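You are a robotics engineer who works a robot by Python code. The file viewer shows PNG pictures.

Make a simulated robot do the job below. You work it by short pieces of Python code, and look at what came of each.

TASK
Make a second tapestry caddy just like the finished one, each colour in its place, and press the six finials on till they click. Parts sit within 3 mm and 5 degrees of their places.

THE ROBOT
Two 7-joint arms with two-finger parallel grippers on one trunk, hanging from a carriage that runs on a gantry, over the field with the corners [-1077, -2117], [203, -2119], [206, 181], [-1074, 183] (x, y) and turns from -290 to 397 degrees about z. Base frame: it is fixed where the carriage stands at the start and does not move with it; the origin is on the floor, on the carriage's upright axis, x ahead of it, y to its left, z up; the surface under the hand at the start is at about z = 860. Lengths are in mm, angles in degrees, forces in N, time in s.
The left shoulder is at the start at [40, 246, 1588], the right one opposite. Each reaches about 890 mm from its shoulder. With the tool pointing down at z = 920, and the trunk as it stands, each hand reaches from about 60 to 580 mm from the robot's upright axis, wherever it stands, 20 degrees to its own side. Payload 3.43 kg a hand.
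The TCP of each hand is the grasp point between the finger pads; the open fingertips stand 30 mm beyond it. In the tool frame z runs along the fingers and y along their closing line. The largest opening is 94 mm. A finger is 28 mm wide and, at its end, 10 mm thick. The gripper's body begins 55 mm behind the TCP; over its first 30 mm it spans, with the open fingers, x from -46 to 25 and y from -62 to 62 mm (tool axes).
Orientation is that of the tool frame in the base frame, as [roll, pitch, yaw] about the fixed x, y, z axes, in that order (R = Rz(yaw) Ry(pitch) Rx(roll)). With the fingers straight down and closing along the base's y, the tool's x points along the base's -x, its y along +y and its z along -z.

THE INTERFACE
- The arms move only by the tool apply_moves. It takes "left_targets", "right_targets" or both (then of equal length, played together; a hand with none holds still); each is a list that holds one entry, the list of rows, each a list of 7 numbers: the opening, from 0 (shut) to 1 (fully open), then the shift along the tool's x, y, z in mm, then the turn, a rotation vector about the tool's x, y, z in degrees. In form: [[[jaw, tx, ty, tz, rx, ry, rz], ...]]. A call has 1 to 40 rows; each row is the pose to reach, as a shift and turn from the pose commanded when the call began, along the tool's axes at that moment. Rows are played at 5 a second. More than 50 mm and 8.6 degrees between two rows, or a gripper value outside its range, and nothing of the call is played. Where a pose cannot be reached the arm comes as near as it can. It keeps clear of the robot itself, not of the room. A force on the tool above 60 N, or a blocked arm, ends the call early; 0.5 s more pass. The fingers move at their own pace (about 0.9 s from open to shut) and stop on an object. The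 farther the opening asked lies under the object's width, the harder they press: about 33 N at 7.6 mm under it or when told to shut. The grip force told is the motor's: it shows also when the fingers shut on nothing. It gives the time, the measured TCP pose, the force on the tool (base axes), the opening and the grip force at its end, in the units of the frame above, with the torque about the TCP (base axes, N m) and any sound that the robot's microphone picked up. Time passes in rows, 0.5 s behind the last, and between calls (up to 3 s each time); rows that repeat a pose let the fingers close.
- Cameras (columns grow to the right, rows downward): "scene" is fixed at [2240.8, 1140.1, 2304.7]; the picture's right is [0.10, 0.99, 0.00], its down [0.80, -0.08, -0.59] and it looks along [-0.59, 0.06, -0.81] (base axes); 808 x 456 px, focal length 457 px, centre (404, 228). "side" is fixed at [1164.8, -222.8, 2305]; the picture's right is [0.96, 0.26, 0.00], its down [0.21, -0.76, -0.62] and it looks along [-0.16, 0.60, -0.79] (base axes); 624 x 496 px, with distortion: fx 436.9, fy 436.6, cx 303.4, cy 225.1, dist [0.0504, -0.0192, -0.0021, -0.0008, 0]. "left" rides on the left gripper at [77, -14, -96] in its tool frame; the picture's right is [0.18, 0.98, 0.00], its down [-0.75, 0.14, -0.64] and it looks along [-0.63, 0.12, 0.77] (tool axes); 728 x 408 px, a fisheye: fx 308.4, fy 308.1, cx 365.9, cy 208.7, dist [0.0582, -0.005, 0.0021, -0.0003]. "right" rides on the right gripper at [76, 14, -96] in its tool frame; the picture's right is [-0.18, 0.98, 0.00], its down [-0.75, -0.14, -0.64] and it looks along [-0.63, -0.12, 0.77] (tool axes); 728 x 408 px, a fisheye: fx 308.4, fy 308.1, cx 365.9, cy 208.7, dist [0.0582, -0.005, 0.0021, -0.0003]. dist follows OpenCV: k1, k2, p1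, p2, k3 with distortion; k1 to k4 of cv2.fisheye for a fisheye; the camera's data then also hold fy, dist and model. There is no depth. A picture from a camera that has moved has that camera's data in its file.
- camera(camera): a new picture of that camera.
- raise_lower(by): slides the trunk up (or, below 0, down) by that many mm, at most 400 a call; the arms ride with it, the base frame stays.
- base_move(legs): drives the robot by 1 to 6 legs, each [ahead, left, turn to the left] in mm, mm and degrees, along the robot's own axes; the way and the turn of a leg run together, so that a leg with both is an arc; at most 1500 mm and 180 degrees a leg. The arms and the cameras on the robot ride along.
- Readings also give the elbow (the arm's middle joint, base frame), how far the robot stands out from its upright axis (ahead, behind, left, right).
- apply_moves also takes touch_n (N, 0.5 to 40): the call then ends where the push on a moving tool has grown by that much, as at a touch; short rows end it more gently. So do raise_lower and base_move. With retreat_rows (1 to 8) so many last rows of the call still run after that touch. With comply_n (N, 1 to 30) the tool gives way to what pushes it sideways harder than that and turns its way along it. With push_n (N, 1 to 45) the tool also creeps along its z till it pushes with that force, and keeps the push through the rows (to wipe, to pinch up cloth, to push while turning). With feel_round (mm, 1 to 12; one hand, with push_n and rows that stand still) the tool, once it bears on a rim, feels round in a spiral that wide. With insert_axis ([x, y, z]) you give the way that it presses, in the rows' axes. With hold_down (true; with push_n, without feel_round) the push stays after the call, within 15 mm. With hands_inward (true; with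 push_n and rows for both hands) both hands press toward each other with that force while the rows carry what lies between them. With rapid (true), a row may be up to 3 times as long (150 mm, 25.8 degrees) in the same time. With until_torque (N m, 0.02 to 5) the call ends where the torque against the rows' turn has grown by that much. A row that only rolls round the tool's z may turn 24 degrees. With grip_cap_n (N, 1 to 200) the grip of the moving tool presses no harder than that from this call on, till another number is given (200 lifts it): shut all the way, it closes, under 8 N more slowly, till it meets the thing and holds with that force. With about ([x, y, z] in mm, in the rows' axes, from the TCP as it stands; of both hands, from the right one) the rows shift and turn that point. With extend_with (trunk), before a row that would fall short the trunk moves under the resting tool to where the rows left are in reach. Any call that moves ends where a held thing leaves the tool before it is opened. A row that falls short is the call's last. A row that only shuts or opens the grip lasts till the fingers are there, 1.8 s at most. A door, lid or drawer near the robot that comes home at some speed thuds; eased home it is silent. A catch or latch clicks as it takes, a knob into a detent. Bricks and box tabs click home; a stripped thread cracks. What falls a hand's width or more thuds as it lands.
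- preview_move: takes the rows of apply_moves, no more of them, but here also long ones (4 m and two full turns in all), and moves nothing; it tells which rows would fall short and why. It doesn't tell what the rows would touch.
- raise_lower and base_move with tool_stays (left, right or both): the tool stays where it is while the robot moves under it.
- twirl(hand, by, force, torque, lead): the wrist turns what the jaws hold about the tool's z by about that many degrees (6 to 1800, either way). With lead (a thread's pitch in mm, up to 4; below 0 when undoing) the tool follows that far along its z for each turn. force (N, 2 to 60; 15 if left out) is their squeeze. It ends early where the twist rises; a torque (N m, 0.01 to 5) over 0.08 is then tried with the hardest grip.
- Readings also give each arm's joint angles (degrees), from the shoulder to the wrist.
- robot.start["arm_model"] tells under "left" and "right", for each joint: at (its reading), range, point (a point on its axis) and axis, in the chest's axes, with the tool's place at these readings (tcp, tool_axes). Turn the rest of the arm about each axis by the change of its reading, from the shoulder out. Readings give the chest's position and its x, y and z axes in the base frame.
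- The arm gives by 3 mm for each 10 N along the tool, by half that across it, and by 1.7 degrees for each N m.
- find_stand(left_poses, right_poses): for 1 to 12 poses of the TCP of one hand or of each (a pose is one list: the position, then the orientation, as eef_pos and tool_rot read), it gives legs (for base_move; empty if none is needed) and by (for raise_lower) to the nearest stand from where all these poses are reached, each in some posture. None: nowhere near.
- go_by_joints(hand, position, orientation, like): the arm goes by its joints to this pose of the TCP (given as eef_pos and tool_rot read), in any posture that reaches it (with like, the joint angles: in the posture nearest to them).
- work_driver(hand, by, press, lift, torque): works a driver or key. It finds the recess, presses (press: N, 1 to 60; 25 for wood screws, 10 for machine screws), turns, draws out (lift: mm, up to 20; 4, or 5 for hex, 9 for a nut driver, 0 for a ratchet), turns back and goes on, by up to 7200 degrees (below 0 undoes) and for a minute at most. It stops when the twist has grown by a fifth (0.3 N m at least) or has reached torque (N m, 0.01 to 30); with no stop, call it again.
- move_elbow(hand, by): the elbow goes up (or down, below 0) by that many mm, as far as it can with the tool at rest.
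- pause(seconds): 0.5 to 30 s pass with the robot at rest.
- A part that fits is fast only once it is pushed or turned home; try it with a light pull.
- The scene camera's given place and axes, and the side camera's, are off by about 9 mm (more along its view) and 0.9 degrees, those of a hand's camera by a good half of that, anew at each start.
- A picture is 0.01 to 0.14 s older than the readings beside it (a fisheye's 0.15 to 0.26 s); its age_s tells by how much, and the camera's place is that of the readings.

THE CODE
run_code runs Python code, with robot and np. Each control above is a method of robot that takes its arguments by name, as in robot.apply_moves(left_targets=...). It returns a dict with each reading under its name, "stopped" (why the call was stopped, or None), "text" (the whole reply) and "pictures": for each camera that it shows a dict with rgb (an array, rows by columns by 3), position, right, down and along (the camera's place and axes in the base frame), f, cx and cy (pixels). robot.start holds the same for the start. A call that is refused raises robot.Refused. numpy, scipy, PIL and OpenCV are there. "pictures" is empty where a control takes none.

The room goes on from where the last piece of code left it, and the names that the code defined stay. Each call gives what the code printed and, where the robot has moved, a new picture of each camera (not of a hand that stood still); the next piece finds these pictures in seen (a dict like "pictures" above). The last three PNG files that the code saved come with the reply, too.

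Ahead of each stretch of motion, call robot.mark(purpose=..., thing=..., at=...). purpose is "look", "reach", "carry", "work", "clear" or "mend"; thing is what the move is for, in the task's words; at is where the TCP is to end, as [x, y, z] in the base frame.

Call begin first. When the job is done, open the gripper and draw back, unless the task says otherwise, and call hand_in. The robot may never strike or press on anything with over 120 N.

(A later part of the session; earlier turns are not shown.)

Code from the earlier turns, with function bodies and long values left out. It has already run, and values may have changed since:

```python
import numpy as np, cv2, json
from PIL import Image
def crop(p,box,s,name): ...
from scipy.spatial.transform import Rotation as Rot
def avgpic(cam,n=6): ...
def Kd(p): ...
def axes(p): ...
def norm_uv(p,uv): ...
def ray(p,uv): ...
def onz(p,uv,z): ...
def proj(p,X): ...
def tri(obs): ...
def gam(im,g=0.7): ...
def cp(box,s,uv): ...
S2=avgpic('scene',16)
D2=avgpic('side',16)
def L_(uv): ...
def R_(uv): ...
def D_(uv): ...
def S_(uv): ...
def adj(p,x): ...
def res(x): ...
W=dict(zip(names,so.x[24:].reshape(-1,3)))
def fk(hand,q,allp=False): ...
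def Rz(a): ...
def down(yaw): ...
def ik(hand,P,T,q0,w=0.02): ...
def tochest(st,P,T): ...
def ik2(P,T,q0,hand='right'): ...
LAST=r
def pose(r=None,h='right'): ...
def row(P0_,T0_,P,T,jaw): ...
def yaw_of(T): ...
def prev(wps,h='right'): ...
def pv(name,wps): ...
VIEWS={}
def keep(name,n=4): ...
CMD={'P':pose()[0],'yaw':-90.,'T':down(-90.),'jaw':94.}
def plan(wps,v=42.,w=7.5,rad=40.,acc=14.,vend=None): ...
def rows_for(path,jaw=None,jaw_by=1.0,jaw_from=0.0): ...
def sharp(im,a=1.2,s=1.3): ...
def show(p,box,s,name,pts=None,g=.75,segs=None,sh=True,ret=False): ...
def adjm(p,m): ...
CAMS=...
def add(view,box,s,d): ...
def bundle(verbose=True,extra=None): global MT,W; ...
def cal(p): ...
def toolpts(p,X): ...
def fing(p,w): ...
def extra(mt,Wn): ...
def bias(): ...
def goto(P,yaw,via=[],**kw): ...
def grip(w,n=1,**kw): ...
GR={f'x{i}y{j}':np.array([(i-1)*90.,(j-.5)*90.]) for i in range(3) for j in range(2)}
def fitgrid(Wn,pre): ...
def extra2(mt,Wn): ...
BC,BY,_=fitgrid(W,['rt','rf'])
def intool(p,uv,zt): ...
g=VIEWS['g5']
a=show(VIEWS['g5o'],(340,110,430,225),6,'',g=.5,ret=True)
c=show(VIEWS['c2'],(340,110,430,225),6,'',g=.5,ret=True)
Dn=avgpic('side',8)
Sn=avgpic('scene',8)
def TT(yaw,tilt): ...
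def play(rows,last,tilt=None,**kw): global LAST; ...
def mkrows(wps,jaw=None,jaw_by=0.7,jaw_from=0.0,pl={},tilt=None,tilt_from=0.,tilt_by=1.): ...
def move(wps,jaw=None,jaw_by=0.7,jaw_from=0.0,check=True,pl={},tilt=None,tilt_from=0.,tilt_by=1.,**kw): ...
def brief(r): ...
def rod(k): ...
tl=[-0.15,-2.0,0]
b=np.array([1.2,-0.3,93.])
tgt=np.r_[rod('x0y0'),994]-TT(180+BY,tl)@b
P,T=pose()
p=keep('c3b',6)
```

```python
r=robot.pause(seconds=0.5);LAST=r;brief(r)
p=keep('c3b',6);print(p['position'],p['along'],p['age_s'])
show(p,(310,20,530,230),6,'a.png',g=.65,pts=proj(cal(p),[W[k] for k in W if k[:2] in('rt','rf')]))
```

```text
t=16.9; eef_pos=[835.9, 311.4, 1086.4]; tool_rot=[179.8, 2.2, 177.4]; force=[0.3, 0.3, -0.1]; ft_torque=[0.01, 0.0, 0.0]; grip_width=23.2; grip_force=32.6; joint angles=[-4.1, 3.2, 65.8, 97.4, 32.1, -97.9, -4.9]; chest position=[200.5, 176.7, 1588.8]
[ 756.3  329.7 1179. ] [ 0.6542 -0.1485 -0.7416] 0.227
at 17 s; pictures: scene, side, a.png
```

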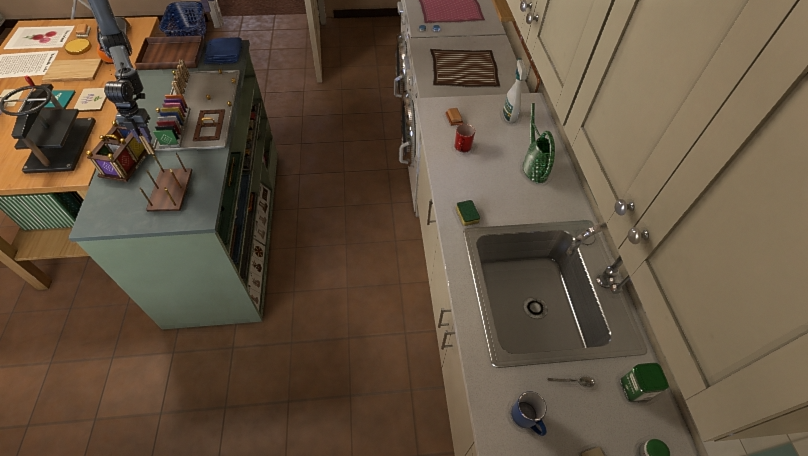

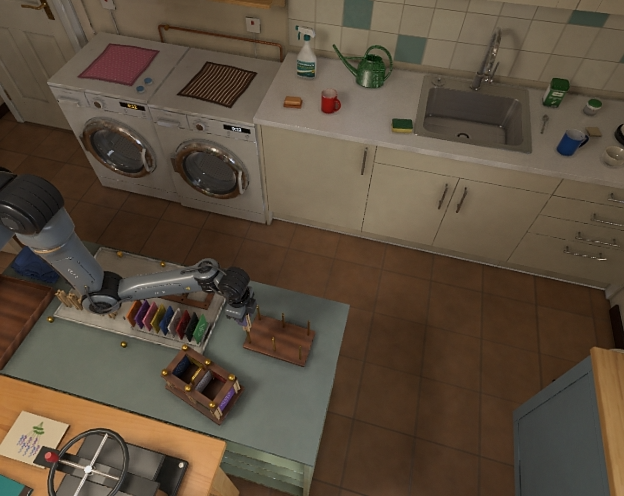

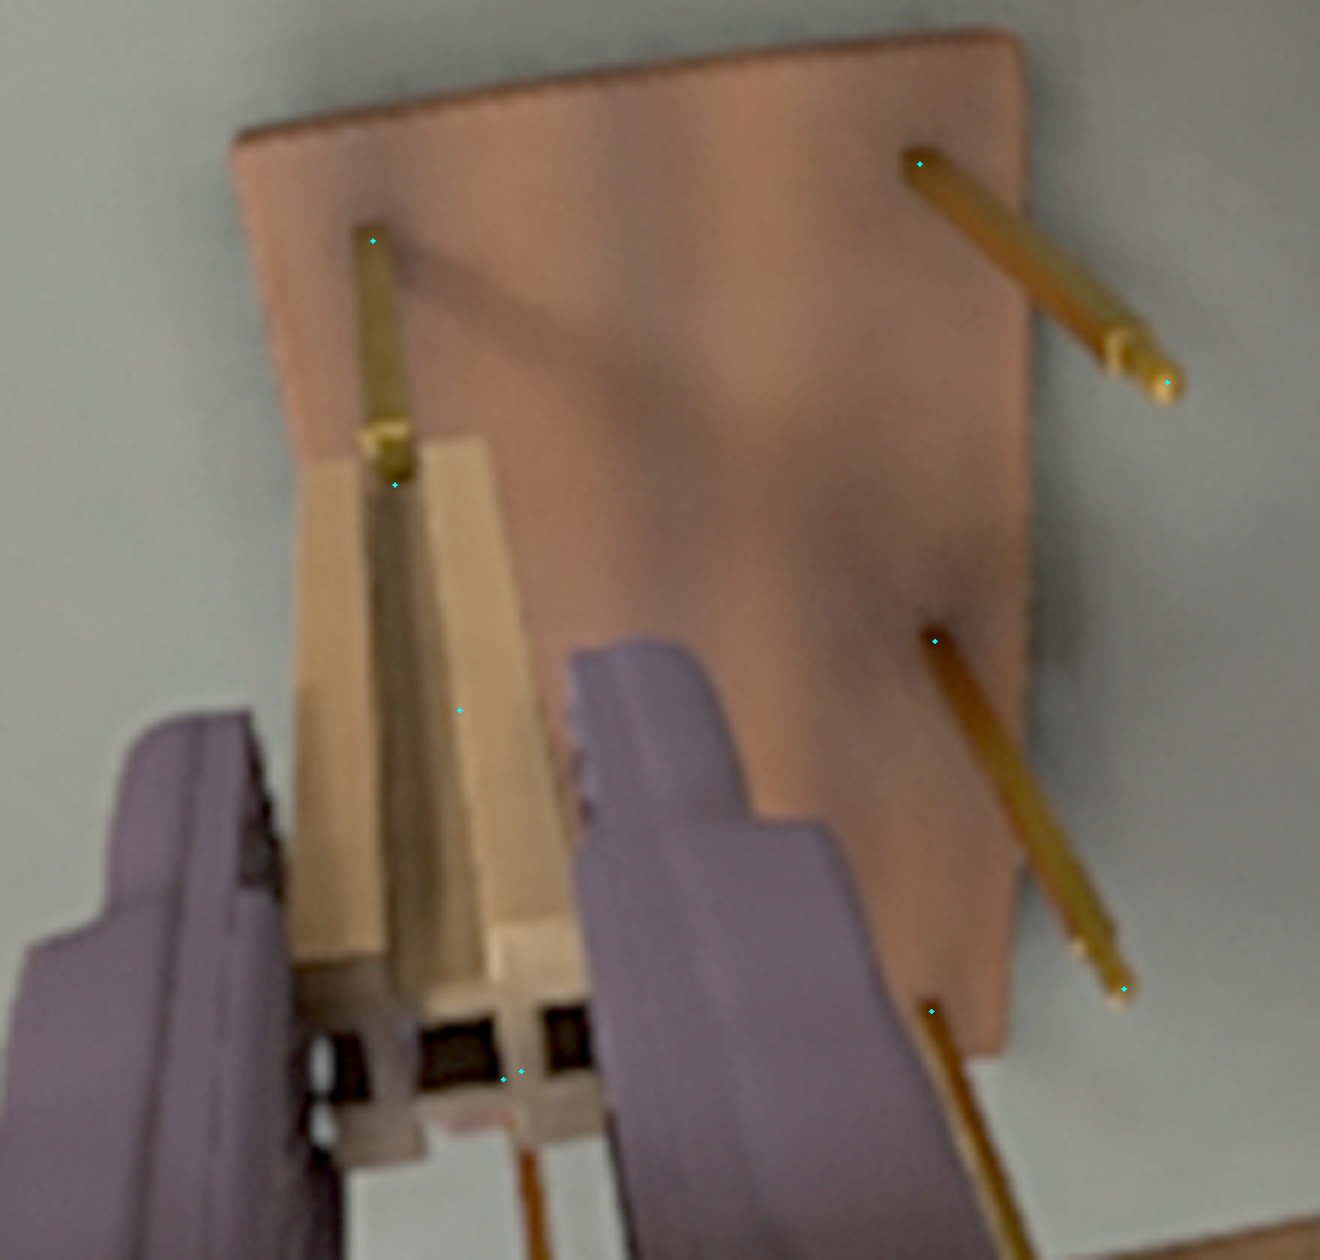

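```python
def descend(dz,dxy=(0,0),touch=5,step=5.,**kw):
    n=int(np.ceil(abs(dz)/step));rows=[];
    for i in range(n):
        f=min(1,(i+1)/2)
        Pn=CMD['P']+[dxy[0]*f,dxy[1]*f,-dz*(i+1)/n];rows.append(row(CMD['P'],CMD['T'],Pn,CMD['T'],CMD['jaw']))
    t=robot.preview_move(right_targets=[rows])['text']
    if 'every row' not in t: raise RuntimeError(t)
    return play(rows,np.r_[Pn,CMD['yaw']],touch_n=touch,**kw)
r=descend(120,(0,-0.2),touch=6)
P,T=pose();print('bottom',(P+T@b).round(1),'rod',rod('x0y0').round(1))
p=keep('i1',6)
show(p,(280,20,640,290),4,'a.png',g=.65,pts=proj(cal(p),[W[k] for k in W if k[:2] in('rt','rf')]))
```

```text
t=18.1; eef_pos=[836.3, 311.1, 1078.8]; tool_rot=[179.8, 2.2, 177.4]; force=[-0.8, 0.8, -0.1]; ft_torque=[0.0, -0.02, -0.01]; grip_width=23.2; grip_force=33.3; joint angles=[-3.4, 2.8, 66.6, 96.2, 31.8, -96.3, -5.5]; chest position=[200.5, 176.8, 1588.7]
  >> stopped in row 4 (right hand): the force on the tool changed by as much as was asked; the commanded pose now lies on the row's line, as far along as the tool got ["stopped in row 4 (right hand): the force on the tool changed by as much as was asked; the commanded pose now lies on the row's line, as far along as the tool got"]
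  (command reset to the measured place; was off by [  0.5  -0.4 111.3] )
bottom [838.7 311.  985.8] rod [837.9 311.6]
at 18 s; pictures: scene, right, side, a.png
```

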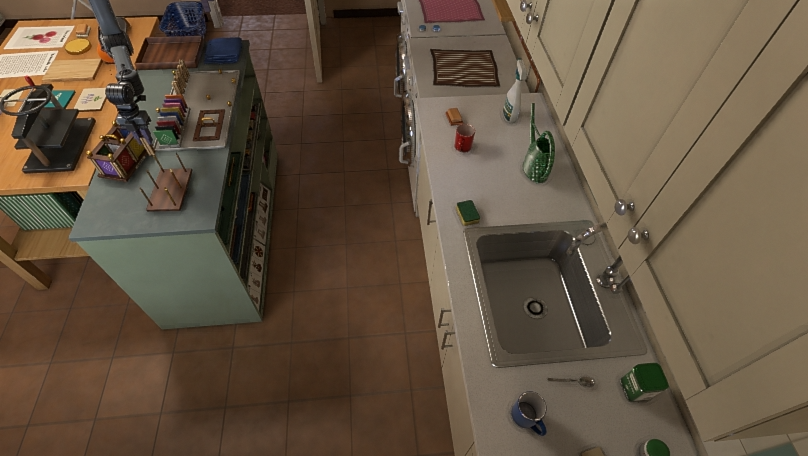

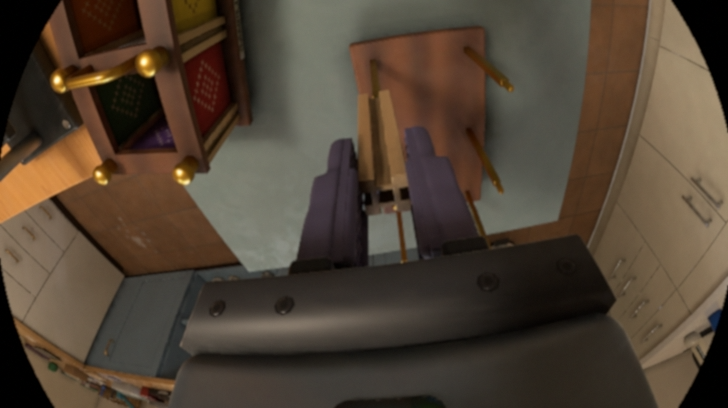

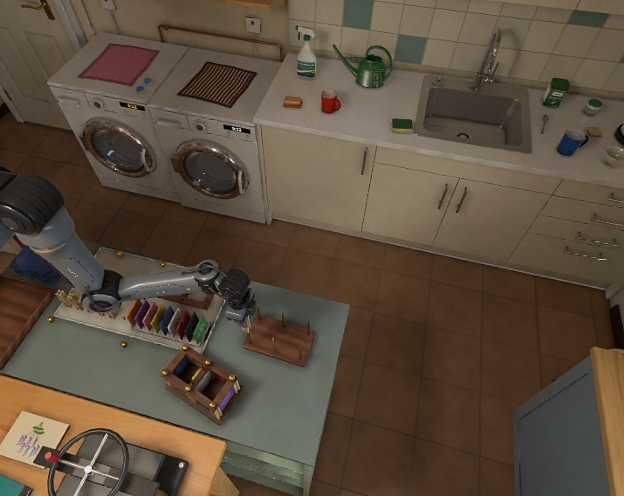

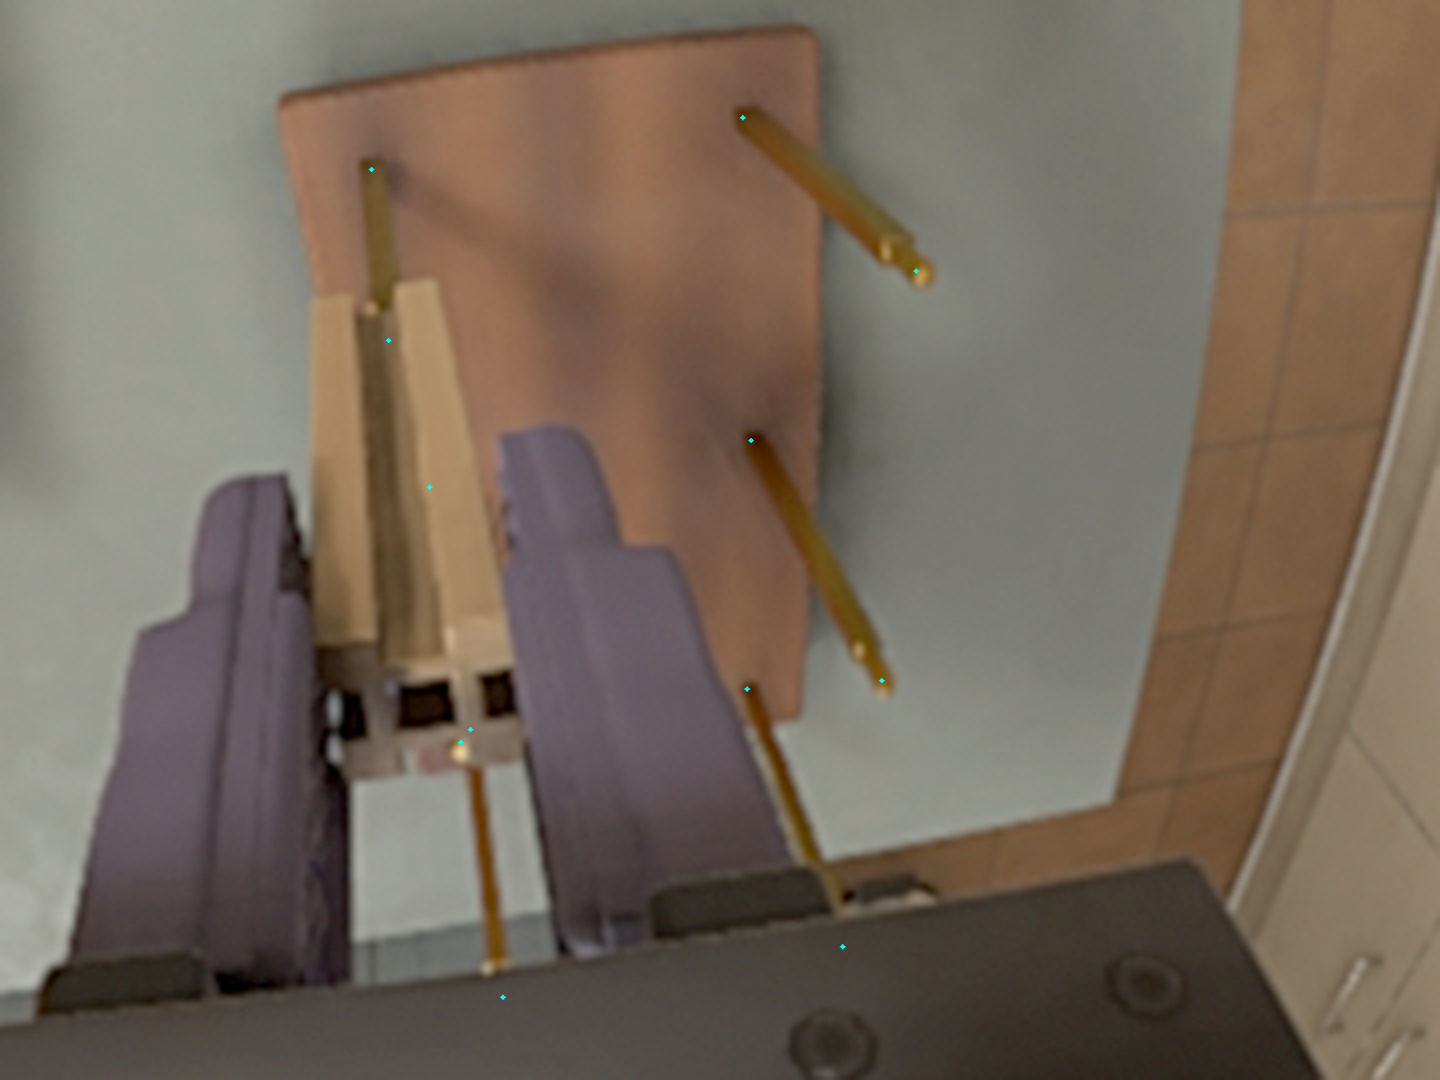

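```python
vs=[v for k,v in VIEWS.items() if k!='c3']
print(np.mean([v['T'].T@(v['position']-v['P']) for v in vs],0),np.mean([axes(v)@v['T'] for v in vs],0).round(4))
NP=np.array([77.,13.8,-95.9]);u,s_,vt=np.linalg.svd(np.mean([axes(v)@v['T'] for v in vs],0));NA=u@vt
def fuse(p):
    if p.get('fused'): return p
    T2=axes(p).T@NA
    T=Rot.from_matrix([p['T'],T2]).mean().as_matrix();P=(p['P']+p['position']-T@NP)/2
    p['P'],p['T']=P,T;p['position']=P+T@NP;p['right'],p['down'],p['along']=NA@T.T;p['fused']=True
    return p
for v in VIEWS.values(): fuse(v)
CAMS['R']=(VIEWS['start'],'R')
for k in ('h5','drive','g5','c1','c2'): CAMS[k]=(VIEWS[k],'R')
_keep=keep
def keep(name,n=5): return fuse(_keep(name,n))
add('c3b',(310,20),6,{'rtx0y1':(1163,382),'rtx1y1':(1120,987),'rfx0y0':(371,242),'rfx0y1':(921,164),'rfx1y1':(935,641),'rfx2y1':(931,1012)})
cs=bundle(('rt','p4'),extra2);BC,BY,_=fitgrid(W,['rt','rf']);print(BC,BY)
def toolcam(p):
    q=dict(p);q['position']=NP.copy();q['right'],q['down'],q['along']=NA;return adjm(q,MT['R'])
TC=toolcam(VIEWS['c2']);print('cam in tool',TC['position'].round(2))
def intool(uv,zt):
    d=ray(TC,uv);o=TC['position'];return o+d*((zt-o[2])/d[:,2])[:,None]
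print('before: top',intool([cp((345,160),14,(578,499))],5.6).round(1),'bottom edge',intool([cp((325,55),9,u) for u in [(311,383),(594,338)]],93.6).round(1).tolist())
print('g5o top',intool([cp((340,110),6,(267,492))],5.6).round(1))
r=robot.pause(seconds=0.5);LAST=r;brief(r)
p=keep('i1',8)
print('rod tip in tool',(p['T'].T@(np.r_[rod('x0y0'),985]-p['P'])).round(1))
show(p,(335,50,435,225),7,'a.png',g=.6,pts=proj(cal(p),[W[k] for k in W if k[:2] in('rt','rf')]))
show(p,(440,30,540,225),7,'b.png',g=.6,pts=proj(cal(p),[W[k] for k in W if k[:2] in('rt','rf')]))
```

```text
[ 76.93074293  13.90748513 -95.9830338 ] [[-1.840e-01  9.829e-01  3.000e-04]
 [-7.532e-01 -1.408e-01 -6.425e-01]
 [-6.315e-01 -1.185e-01  7.663e-01]]
cost 94.8 R mount [-6.51  2.5   1.06  0.2   0.15 -0.16] sd [0.36 0.4  0.89 0.08 0.08 0.06] L [ 1.55 -1.04  0.07 -0.56 -0.03 -0.13]
p4 [335.1 285.5 950.8] {'L': 0.2, 'D': 0.5, 'h5': 0.1, 'g5': 0.0}
rtx0y0 [838.3 311.3 982.2] {'S': 1.1, 'D': 0.2, 'c2': 0.3}
rtx0y1 [842.4 401.2 982.2] {'S': 0.8, 'D': 0.1, 'c2': 0.2, 'c3b': 0.3}
rtx1y0 [928.2 307.2 982.2] {'S': 0.4, 'D': 0.8}
rtx1y1 [932.3 397.1 982.2] {'S': 0.8, 'D': 0.4, 'c2': 0.3, 'c3b': 0.3}
rtx2y0 [1018.1  303.1  982.2] {'S': 0.2, 'D': 0.3}
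rtx2y1 [1022.2  393.   982.2] {'S': 0.5, 'D': 0.4}
[930.23615956 352.14050212] -2.6060903699124047
cam in tool [ 75.64   6.92 -96.7 ]
before: top [[-3.5  0.3  5.6]] bottom edge [[10.0, -10.1, 93.6], [9.7, 10.1, 93.6]]
g5o top [[-1.5 -0.2  5.6]]
t=18.6; eef_pos=[836.4, 311.0, 1078.9]; tool_rot=[179.8, 2.2, 177.4]; force=[-0.9, -0.3, -0.5]; ft_torque=[0.03, 0.03, -0.02]; grip_width=23.2; grip_force=32.6; joint angles=[-3.4, 2.8, 66.6, 96.2, 31.8, -96.4, -5.5]; chest position=[200.4, 176.7, 1588.8]
rod tip in tool [ 1.5 -0.1 94.1]
at 19 s; pictures: scene, side, a.png, b.png
```

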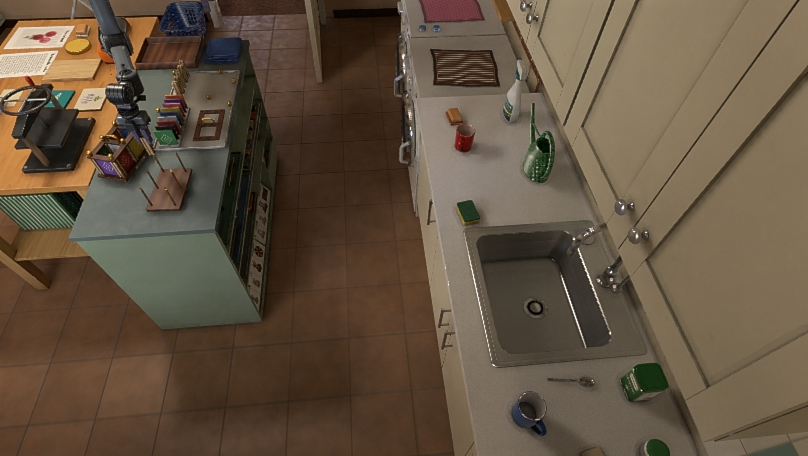

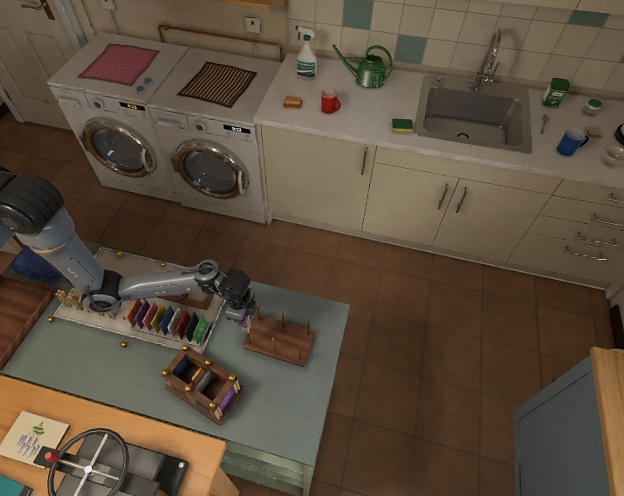

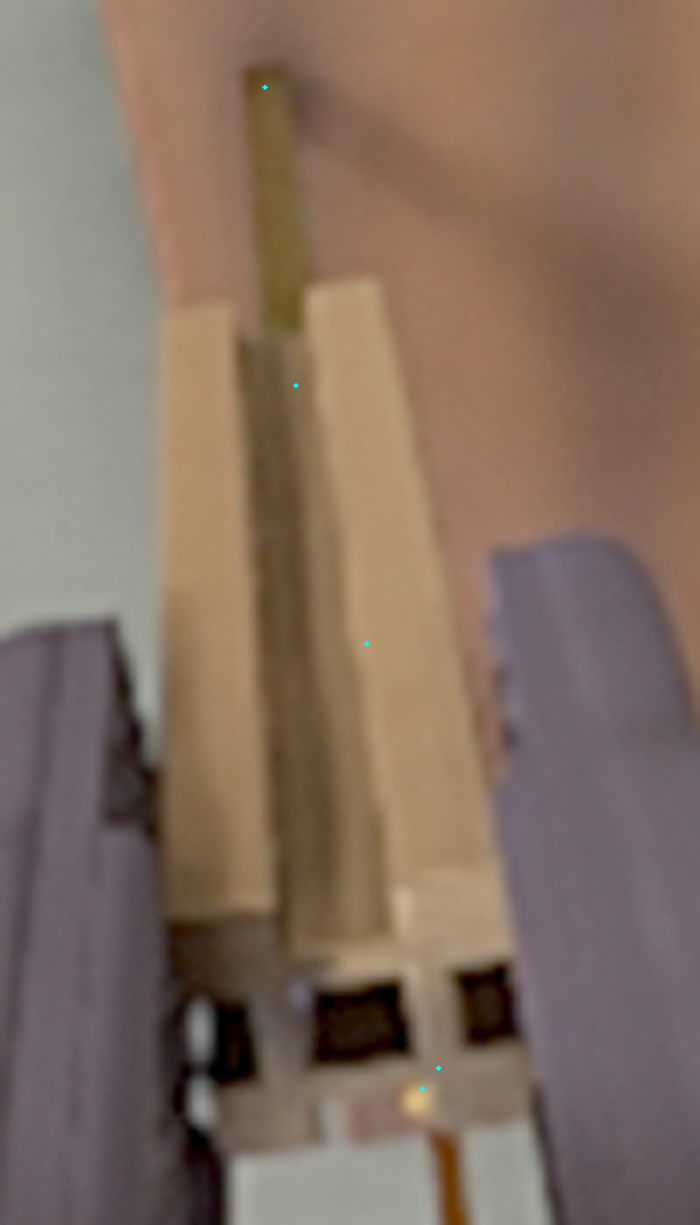

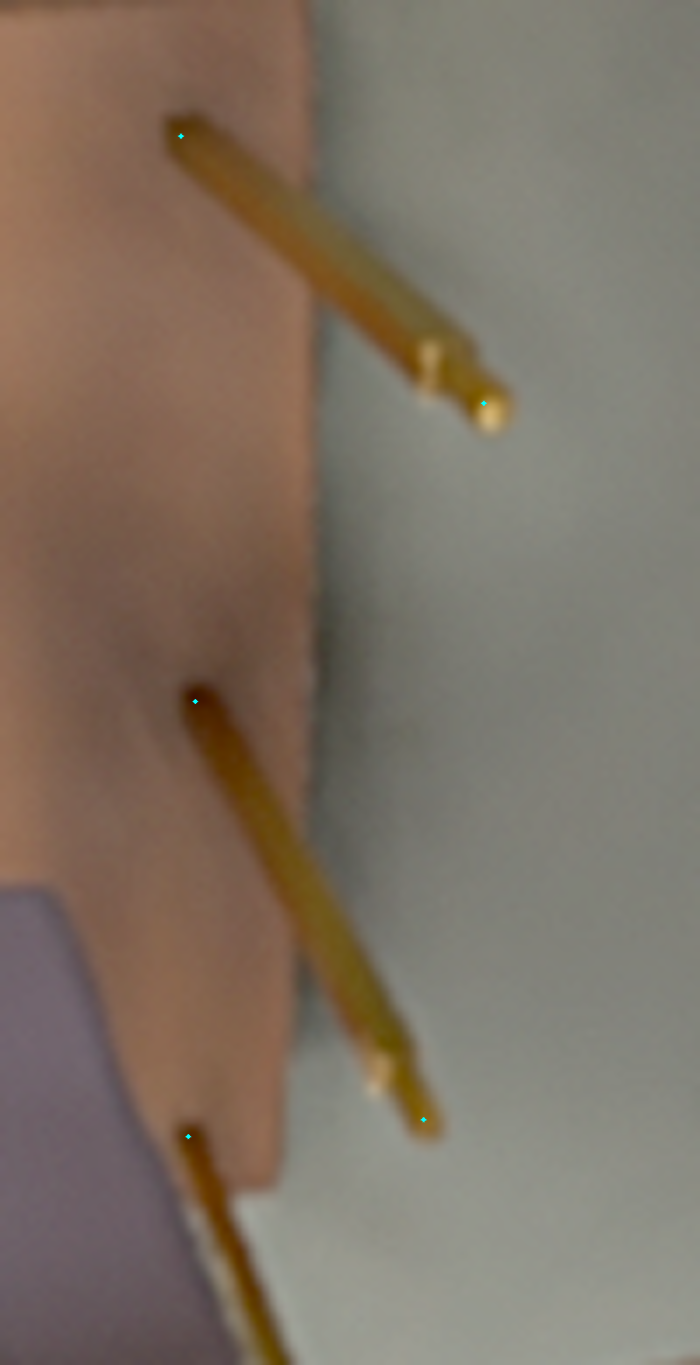

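```python
e=intool([cp((335,50),7,u) for u in [(166,311),(380,278)]],93.6);tp=intool([cp((335,50),7,(360,1023))],5.6)[0]
b=e.mean(0)-[10,0,0];print(e.round(1),tp.round(1),b.round(1))
a=b-tp;tl=np.degrees([a[1]/a[2],-a[0]/a[2],0]);print(tl)
tl=np.array([-0.7,-3.3,0])
Pb=CMD['P']+CMD['T']@b+[0.1,0.3,0]
Tn=TT(CMD['yaw'],tl);rows=[]
for dz in (0,1.5,3,5,7,9,11,13,15,18,21):
    Pn=Pb-[0,0,dz]-Tn@b;rows.append(row(CMD['P'],CMD['T'],Pn,Tn,0))
r=play(rows,np.r_[Pn,CMD['yaw']],tilt=tl,touch_n=4)
P,T=pose();print('bottom',(P+T@b).round(1),'rod',rod('x0y0').round(1))
p=keep('i2',6)
show(p,(335,30,545,225),6,'a.png',g=.6,pts=proj(cal(p),[W[k] for k in W if k[:2] in('rt','rf')]))
```

```text
[[ 12.2 -10.2  93.6]
 [ 11.8   9.3  93.6]] [-3.8  0.3  5.6] [ 2.  -0.5 93.6]
[-0.47684462 -3.72448221  0.        ]
t=21.2; eef_pos=[834.0, 311.2, 1058.4]; tool_rot=[179.5, 3.2, 177.4]; force=[-0.2, 0.2, 0.1]; ft_torque=[0.04, -0.01, 0.01]; grip_width=23.2; grip_force=33.2; joint angles=[-1.4, 1.1, 68.6, 94.0, 31.2, -91.6, -7.1]; chest position=[200.4, 176.7, 1588.8]
  meas-cmd [-0.2  0.6  0.7]
bottom [837.3 311.4 964.8] rod [838.3 311.3]
at 21 s; pictures: scene, right, side, a.png
```

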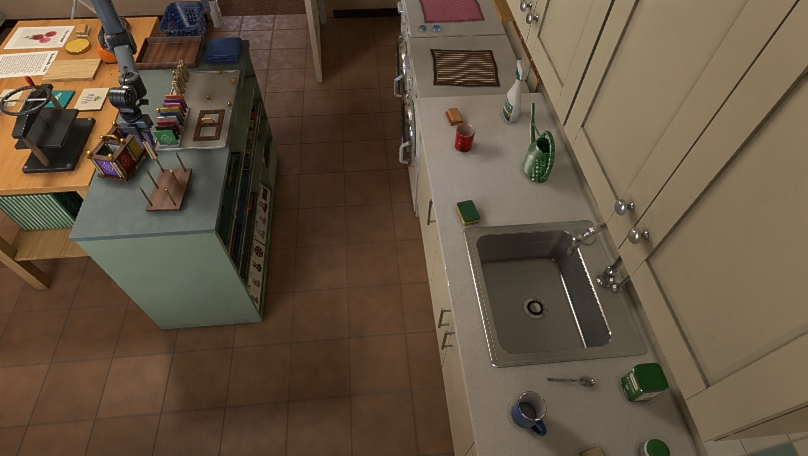

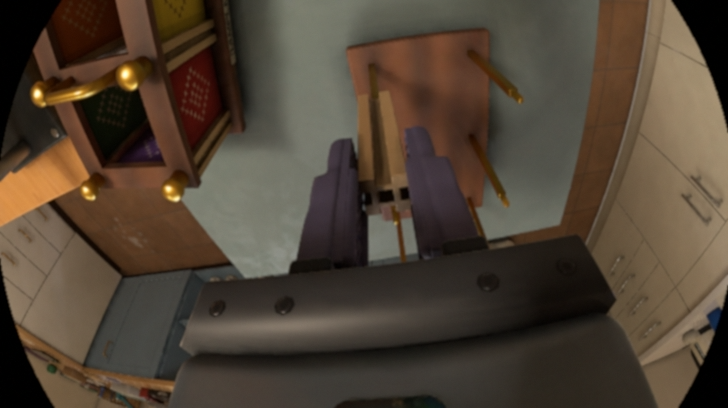

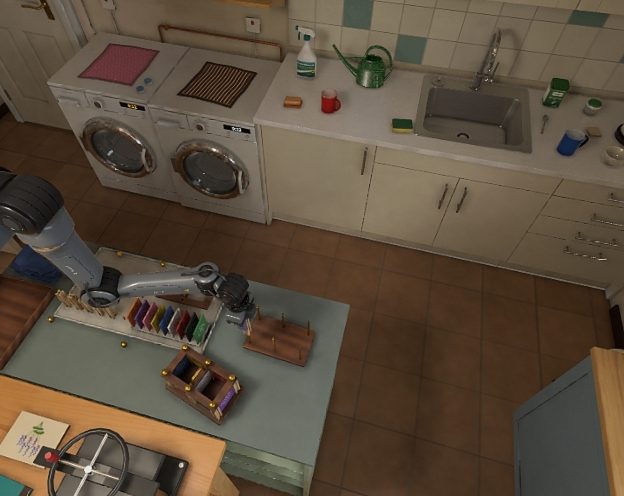

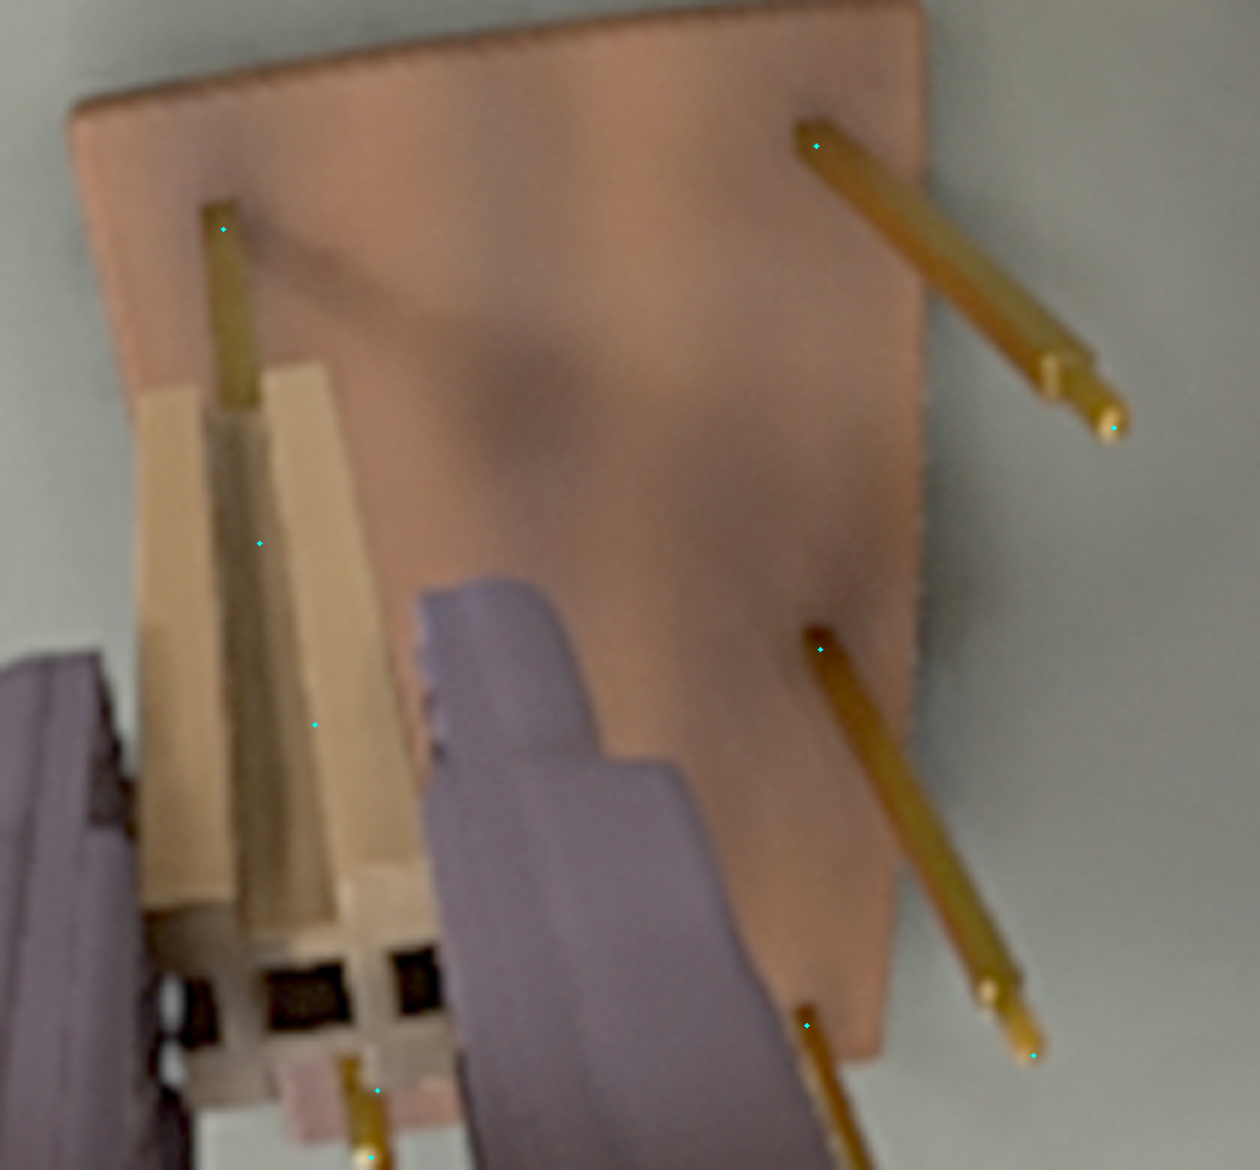

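```python
def feed(dzs,dxy=(0,0),touch=5,**kw):
    rows=[]
    for i,dz in enumerate(dzs):
        f=min(1,(i+1)/2);Pn=CMD['P']+[dxy[0]*f,dxy[1]*f,-dz];rows.append(row(CMD['P'],CMD['T'],Pn,CMD['T'],CMD['jaw']))
    t=robot.preview_move(right_targets=[rows])['text']
    if 'every row' not in t: raise RuntimeError(t)
    P0c=CMD['P'].copy()
    r=play(rows,np.r_[Pn,CMD['yaw']],touch_n=touch,**kw)
    if r['stopped']: CMD['P'][:2]=Pn[:2]
    return r
r=feed(list(np.arange(5,81,5))+[83,85,87,89,91,93],dxy=(0.4,0),touch=6)
P,T=pose();print('bottom',(P+T@b).round(1),'rod',rod('x0y0').round(1))
p=keep('i3',6)
show(p,(280,20,680,290),4,'a.png',g=.6,pts=proj(cal(p),[W[k] for k in W if k[:2] in('rt','rf')]))
```

```text
t=25.9; eef_pos=[835.0, 311.7, 971.3]; tool_rot=[179.5, 3.3, 177.4]; force=[1.1, -0.2, 0.9]; ft_torque=[0.01, -0.05, -0.03]; grip_width=23.2; grip_force=32.7; joint angles=[6.1, 1.2, 77.4, 77.9, 25.2, -75.8, -9.6]; chest position=[200.5, 176.7, 1588.8]
  >> stopped in row 21 (right hand): the force on the tool changed by as much as was asked; the commanded pose now lies on the row's line, as far along as the tool got ["stopped in row 21 (right hand): the force on the tool changed by as much as was asked; the commanded pose now lies on the row's line, as far along as the tool got"]
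  (command reset to the measured place; was off by [0.4 1.1 6.6] )
bottom [838.4 311.9 877.7] rod [838.3 311.3]
at 26 s; pictures: scene, right, side, a.png
```

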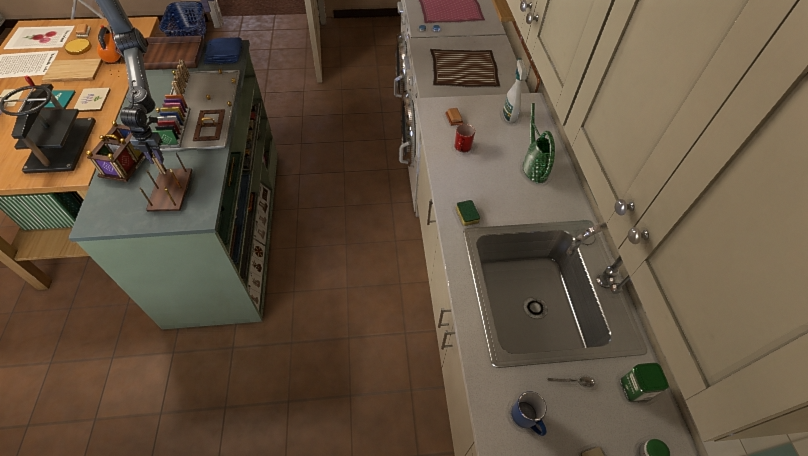

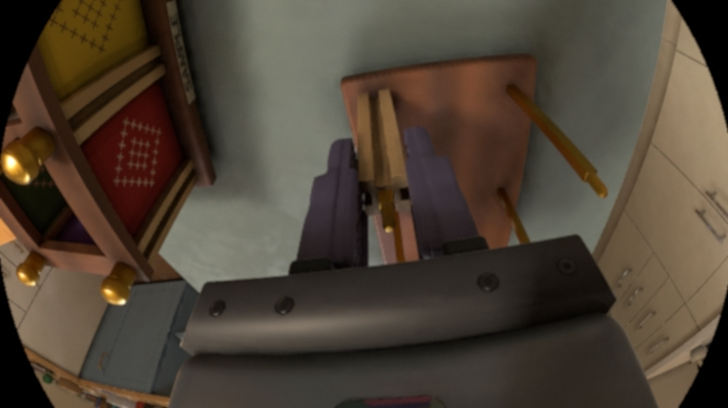

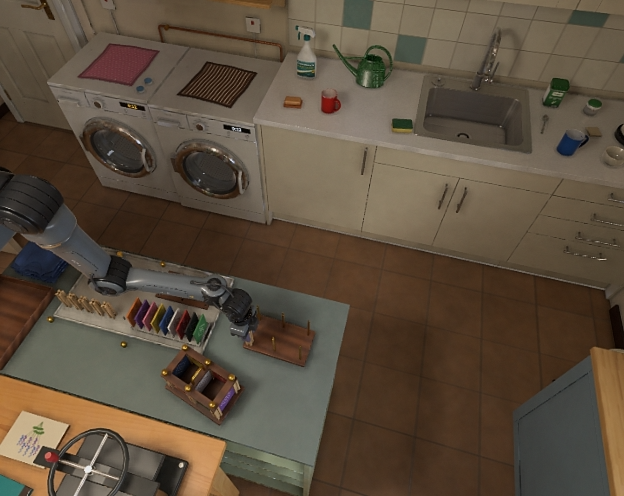

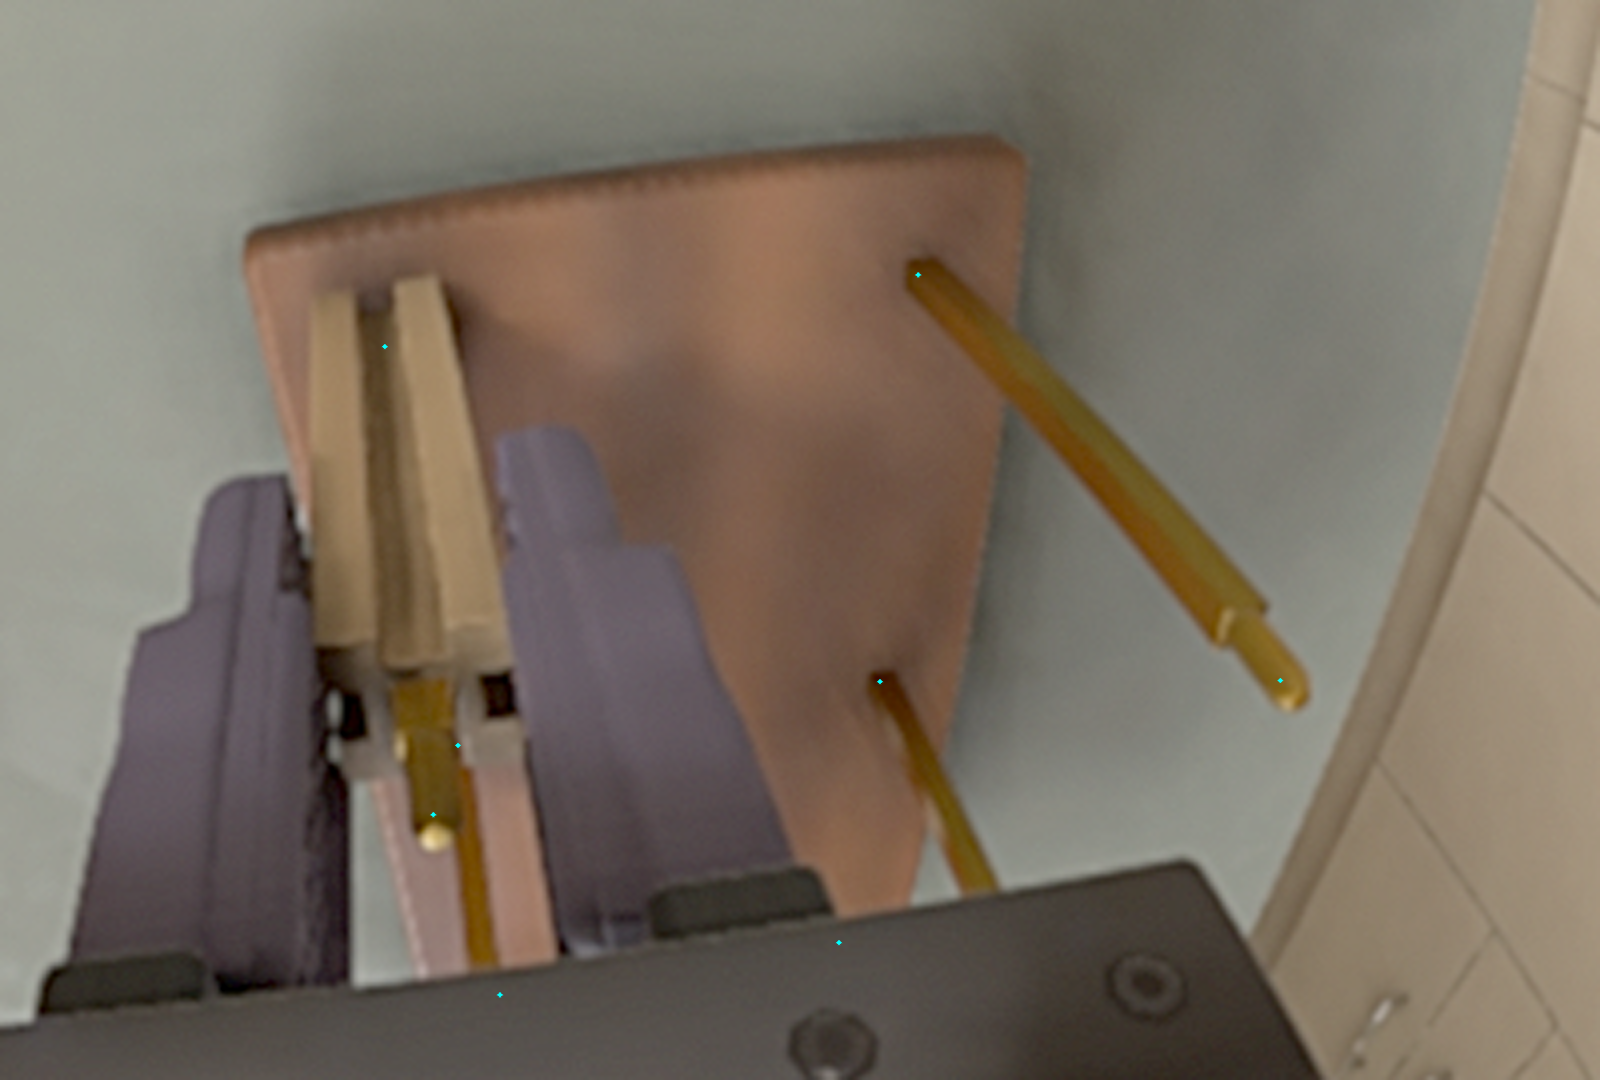

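```python
add('i3',(280,20),4,{'rtx0y1':(1289,690),'rtx0y0':(435,832),'rfx0y1':(922,274),'rfx1y1':(882,683)})
cs=bundle(('rtx0','rfx0y0','p4'),extra2);BC,BY,_=fitgrid(W,['rt','rf']);print(BC,BY)
def plan(wps,v=42.,w=7.5,rad=40.,acc=14.,acc0=None,end=0.85):
    acc0=acc0 or acc
    pts=[np.r_[CMD['P'],CMD['yaw']]]
    for q in wps:
        q=np.array(q,float);q[3]=pts[-1][3]+(q[3]-pts[-1][3]+180)%360-180;pts.append(q)
    sc=np.array([1,1,1,v/w]);pts=[p*sc for p in pts]
    dense=[pts[0]]
    for i in range(1,len(pts)-1):
        a,b,c=pts[i-1],pts[i],pts[i+1];la,lc=np.linalg.norm(b-a),np.linalg.norm(c-b)
        rr=rad[i-1] if isinstance(rad,(list,tuple)) else rad
        p0=b+(a-b)/la*min(rr,la*(0.5 if i>1 else 0.9));p2=b+(c-b)/lc*min(rr,lc*(0.5 if i<len(pts)-2 else .9))
        for t in np.linspace(0,1,12): dense.append((1-t)**2*p0+2*t*(1-t)*b+t*t*p2)
    dense.append(pts[-1]);dense=np.array(dense)
    d=np.diff(dense,axis=0);seg=np.maximum(np.linalg.norm(d[:,:3],axis=1),abs(d[:,3]))+1e-9;s=np.r_[0,np.cumsum(seg)];Ltot=s[-1]
    for n in range(1,41):
        k=np.arange(n);st=np.minimum(v,np.minimum(acc0*(k+.7),acc*(n-k-end)))
        if st.sum()>=Ltot: break
    else: raise ValueError('too long')
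    ss=np.cumsum(st)*Ltot/st.sum()
    return np.array([np.interp(ss,s,dense[:,j]) for j in range(4)]).T/sc
PX=lambda i: np.array([W['p4'][0]+(i-4)*43.0,W['p4'][1]+0.1])
def to_post(i,zg=943):
    x,y=PX(i);c=CMD['P'].copy()
    robot.mark(purpose="reach",thing="post of the caddy",at=[float(x),float(y),zg])
    via=[(c[0],c[1],1050,CMD['yaw']),(700,365,1045,179),(500,365,1030,180)]
    if x<280: via.append((x+90,y+15,1015,180.2))
    return move(via+[(x,y,1005,180.3),(x,y,zg+1,180.3)],tilt=[0,0,0],tilt_from=.15,tilt_by=.6,pl=dict(v=46,rad=[22]+[60]*(len(via)-1)+[20],acc=8,acc0=12))
robot.mark(purpose="clear",thing="post on its rod",at=[835,311,1050])
grip(38)
to_post(4)
p=keep('g4o');show(p,(280,20,500,290),4,'a.png',g=.6,pts=proj(cal(p),[np.r_[PX(4),W['p4'][2]],np.r_[PX(3),W['p4'][2]]]))
```

```text
cost 102.5 R mount [-6.52  2.41  0.8   0.24  0.14 -0.17] sd [0.35 0.39 0.86 0.08 0.07 0.06] L [ 1.64 -1.17 -0.14 -0.53 -0.03 -0.12]
p4 [335.  285.5 951. ] {'L': 0.2, 'D': 0.5, 'h5': 0.1, 'g5': 0.0}
rfx0y0 [838.1 311.3 877.7] {'S': 0.1, 'D': 0.1, 'c2': 0.4, 'c3b': 0.1}
rtx0y0 [838.2 311.3 983.4] {'S': 0.9, 'D': 0.2, 'c2': 0.5, 'i3': 0.9}
rtx0y1 [842.1 401.2 983.3] {'S': 0.7, 'D': 0.1, 'c2': 0.2, 'c3b': 0.5, 'i3': 0.0}
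[930.01948836 352.29888136] -2.520868317657494
t=26.7; eef_pos=[834.9, 311.7, 971.2]; tool_rot=[179.5, 3.2, 177.4]; force=[0.4, -0.8, -0.9]; ft_torque=[0.02, -0.04, -0.01]; grip_width=37.9; grip_force=0.1; joint angles=[6.1, 1.2, 77.4, 77.9, 25.2, -75.8, -9.6]; chest position=[200.4, 176.7, 1588.8]
  meas-cmd [ 0.3  1.1 -0.1]
t=33.2; eef_pos=[335.9, 286.3, 944.1]; tool_rot=[-179.9, 0.0, -179.7]; force=[0.0, -0.8, 0.9]; ft_torque=[-0.01, -0.01, 0.02]; grip_width=37.9; grip_force=0.1; joint angles=[-24.2, 31.4, -49.8, 105.7, 0.6, -66.9, 145.7]; chest position=[200.4, 176.2, 1589.0]
  meas-cmd [0.9 0.7 0.1]
at 33 s; pictures: scene, right, side, a.png
```

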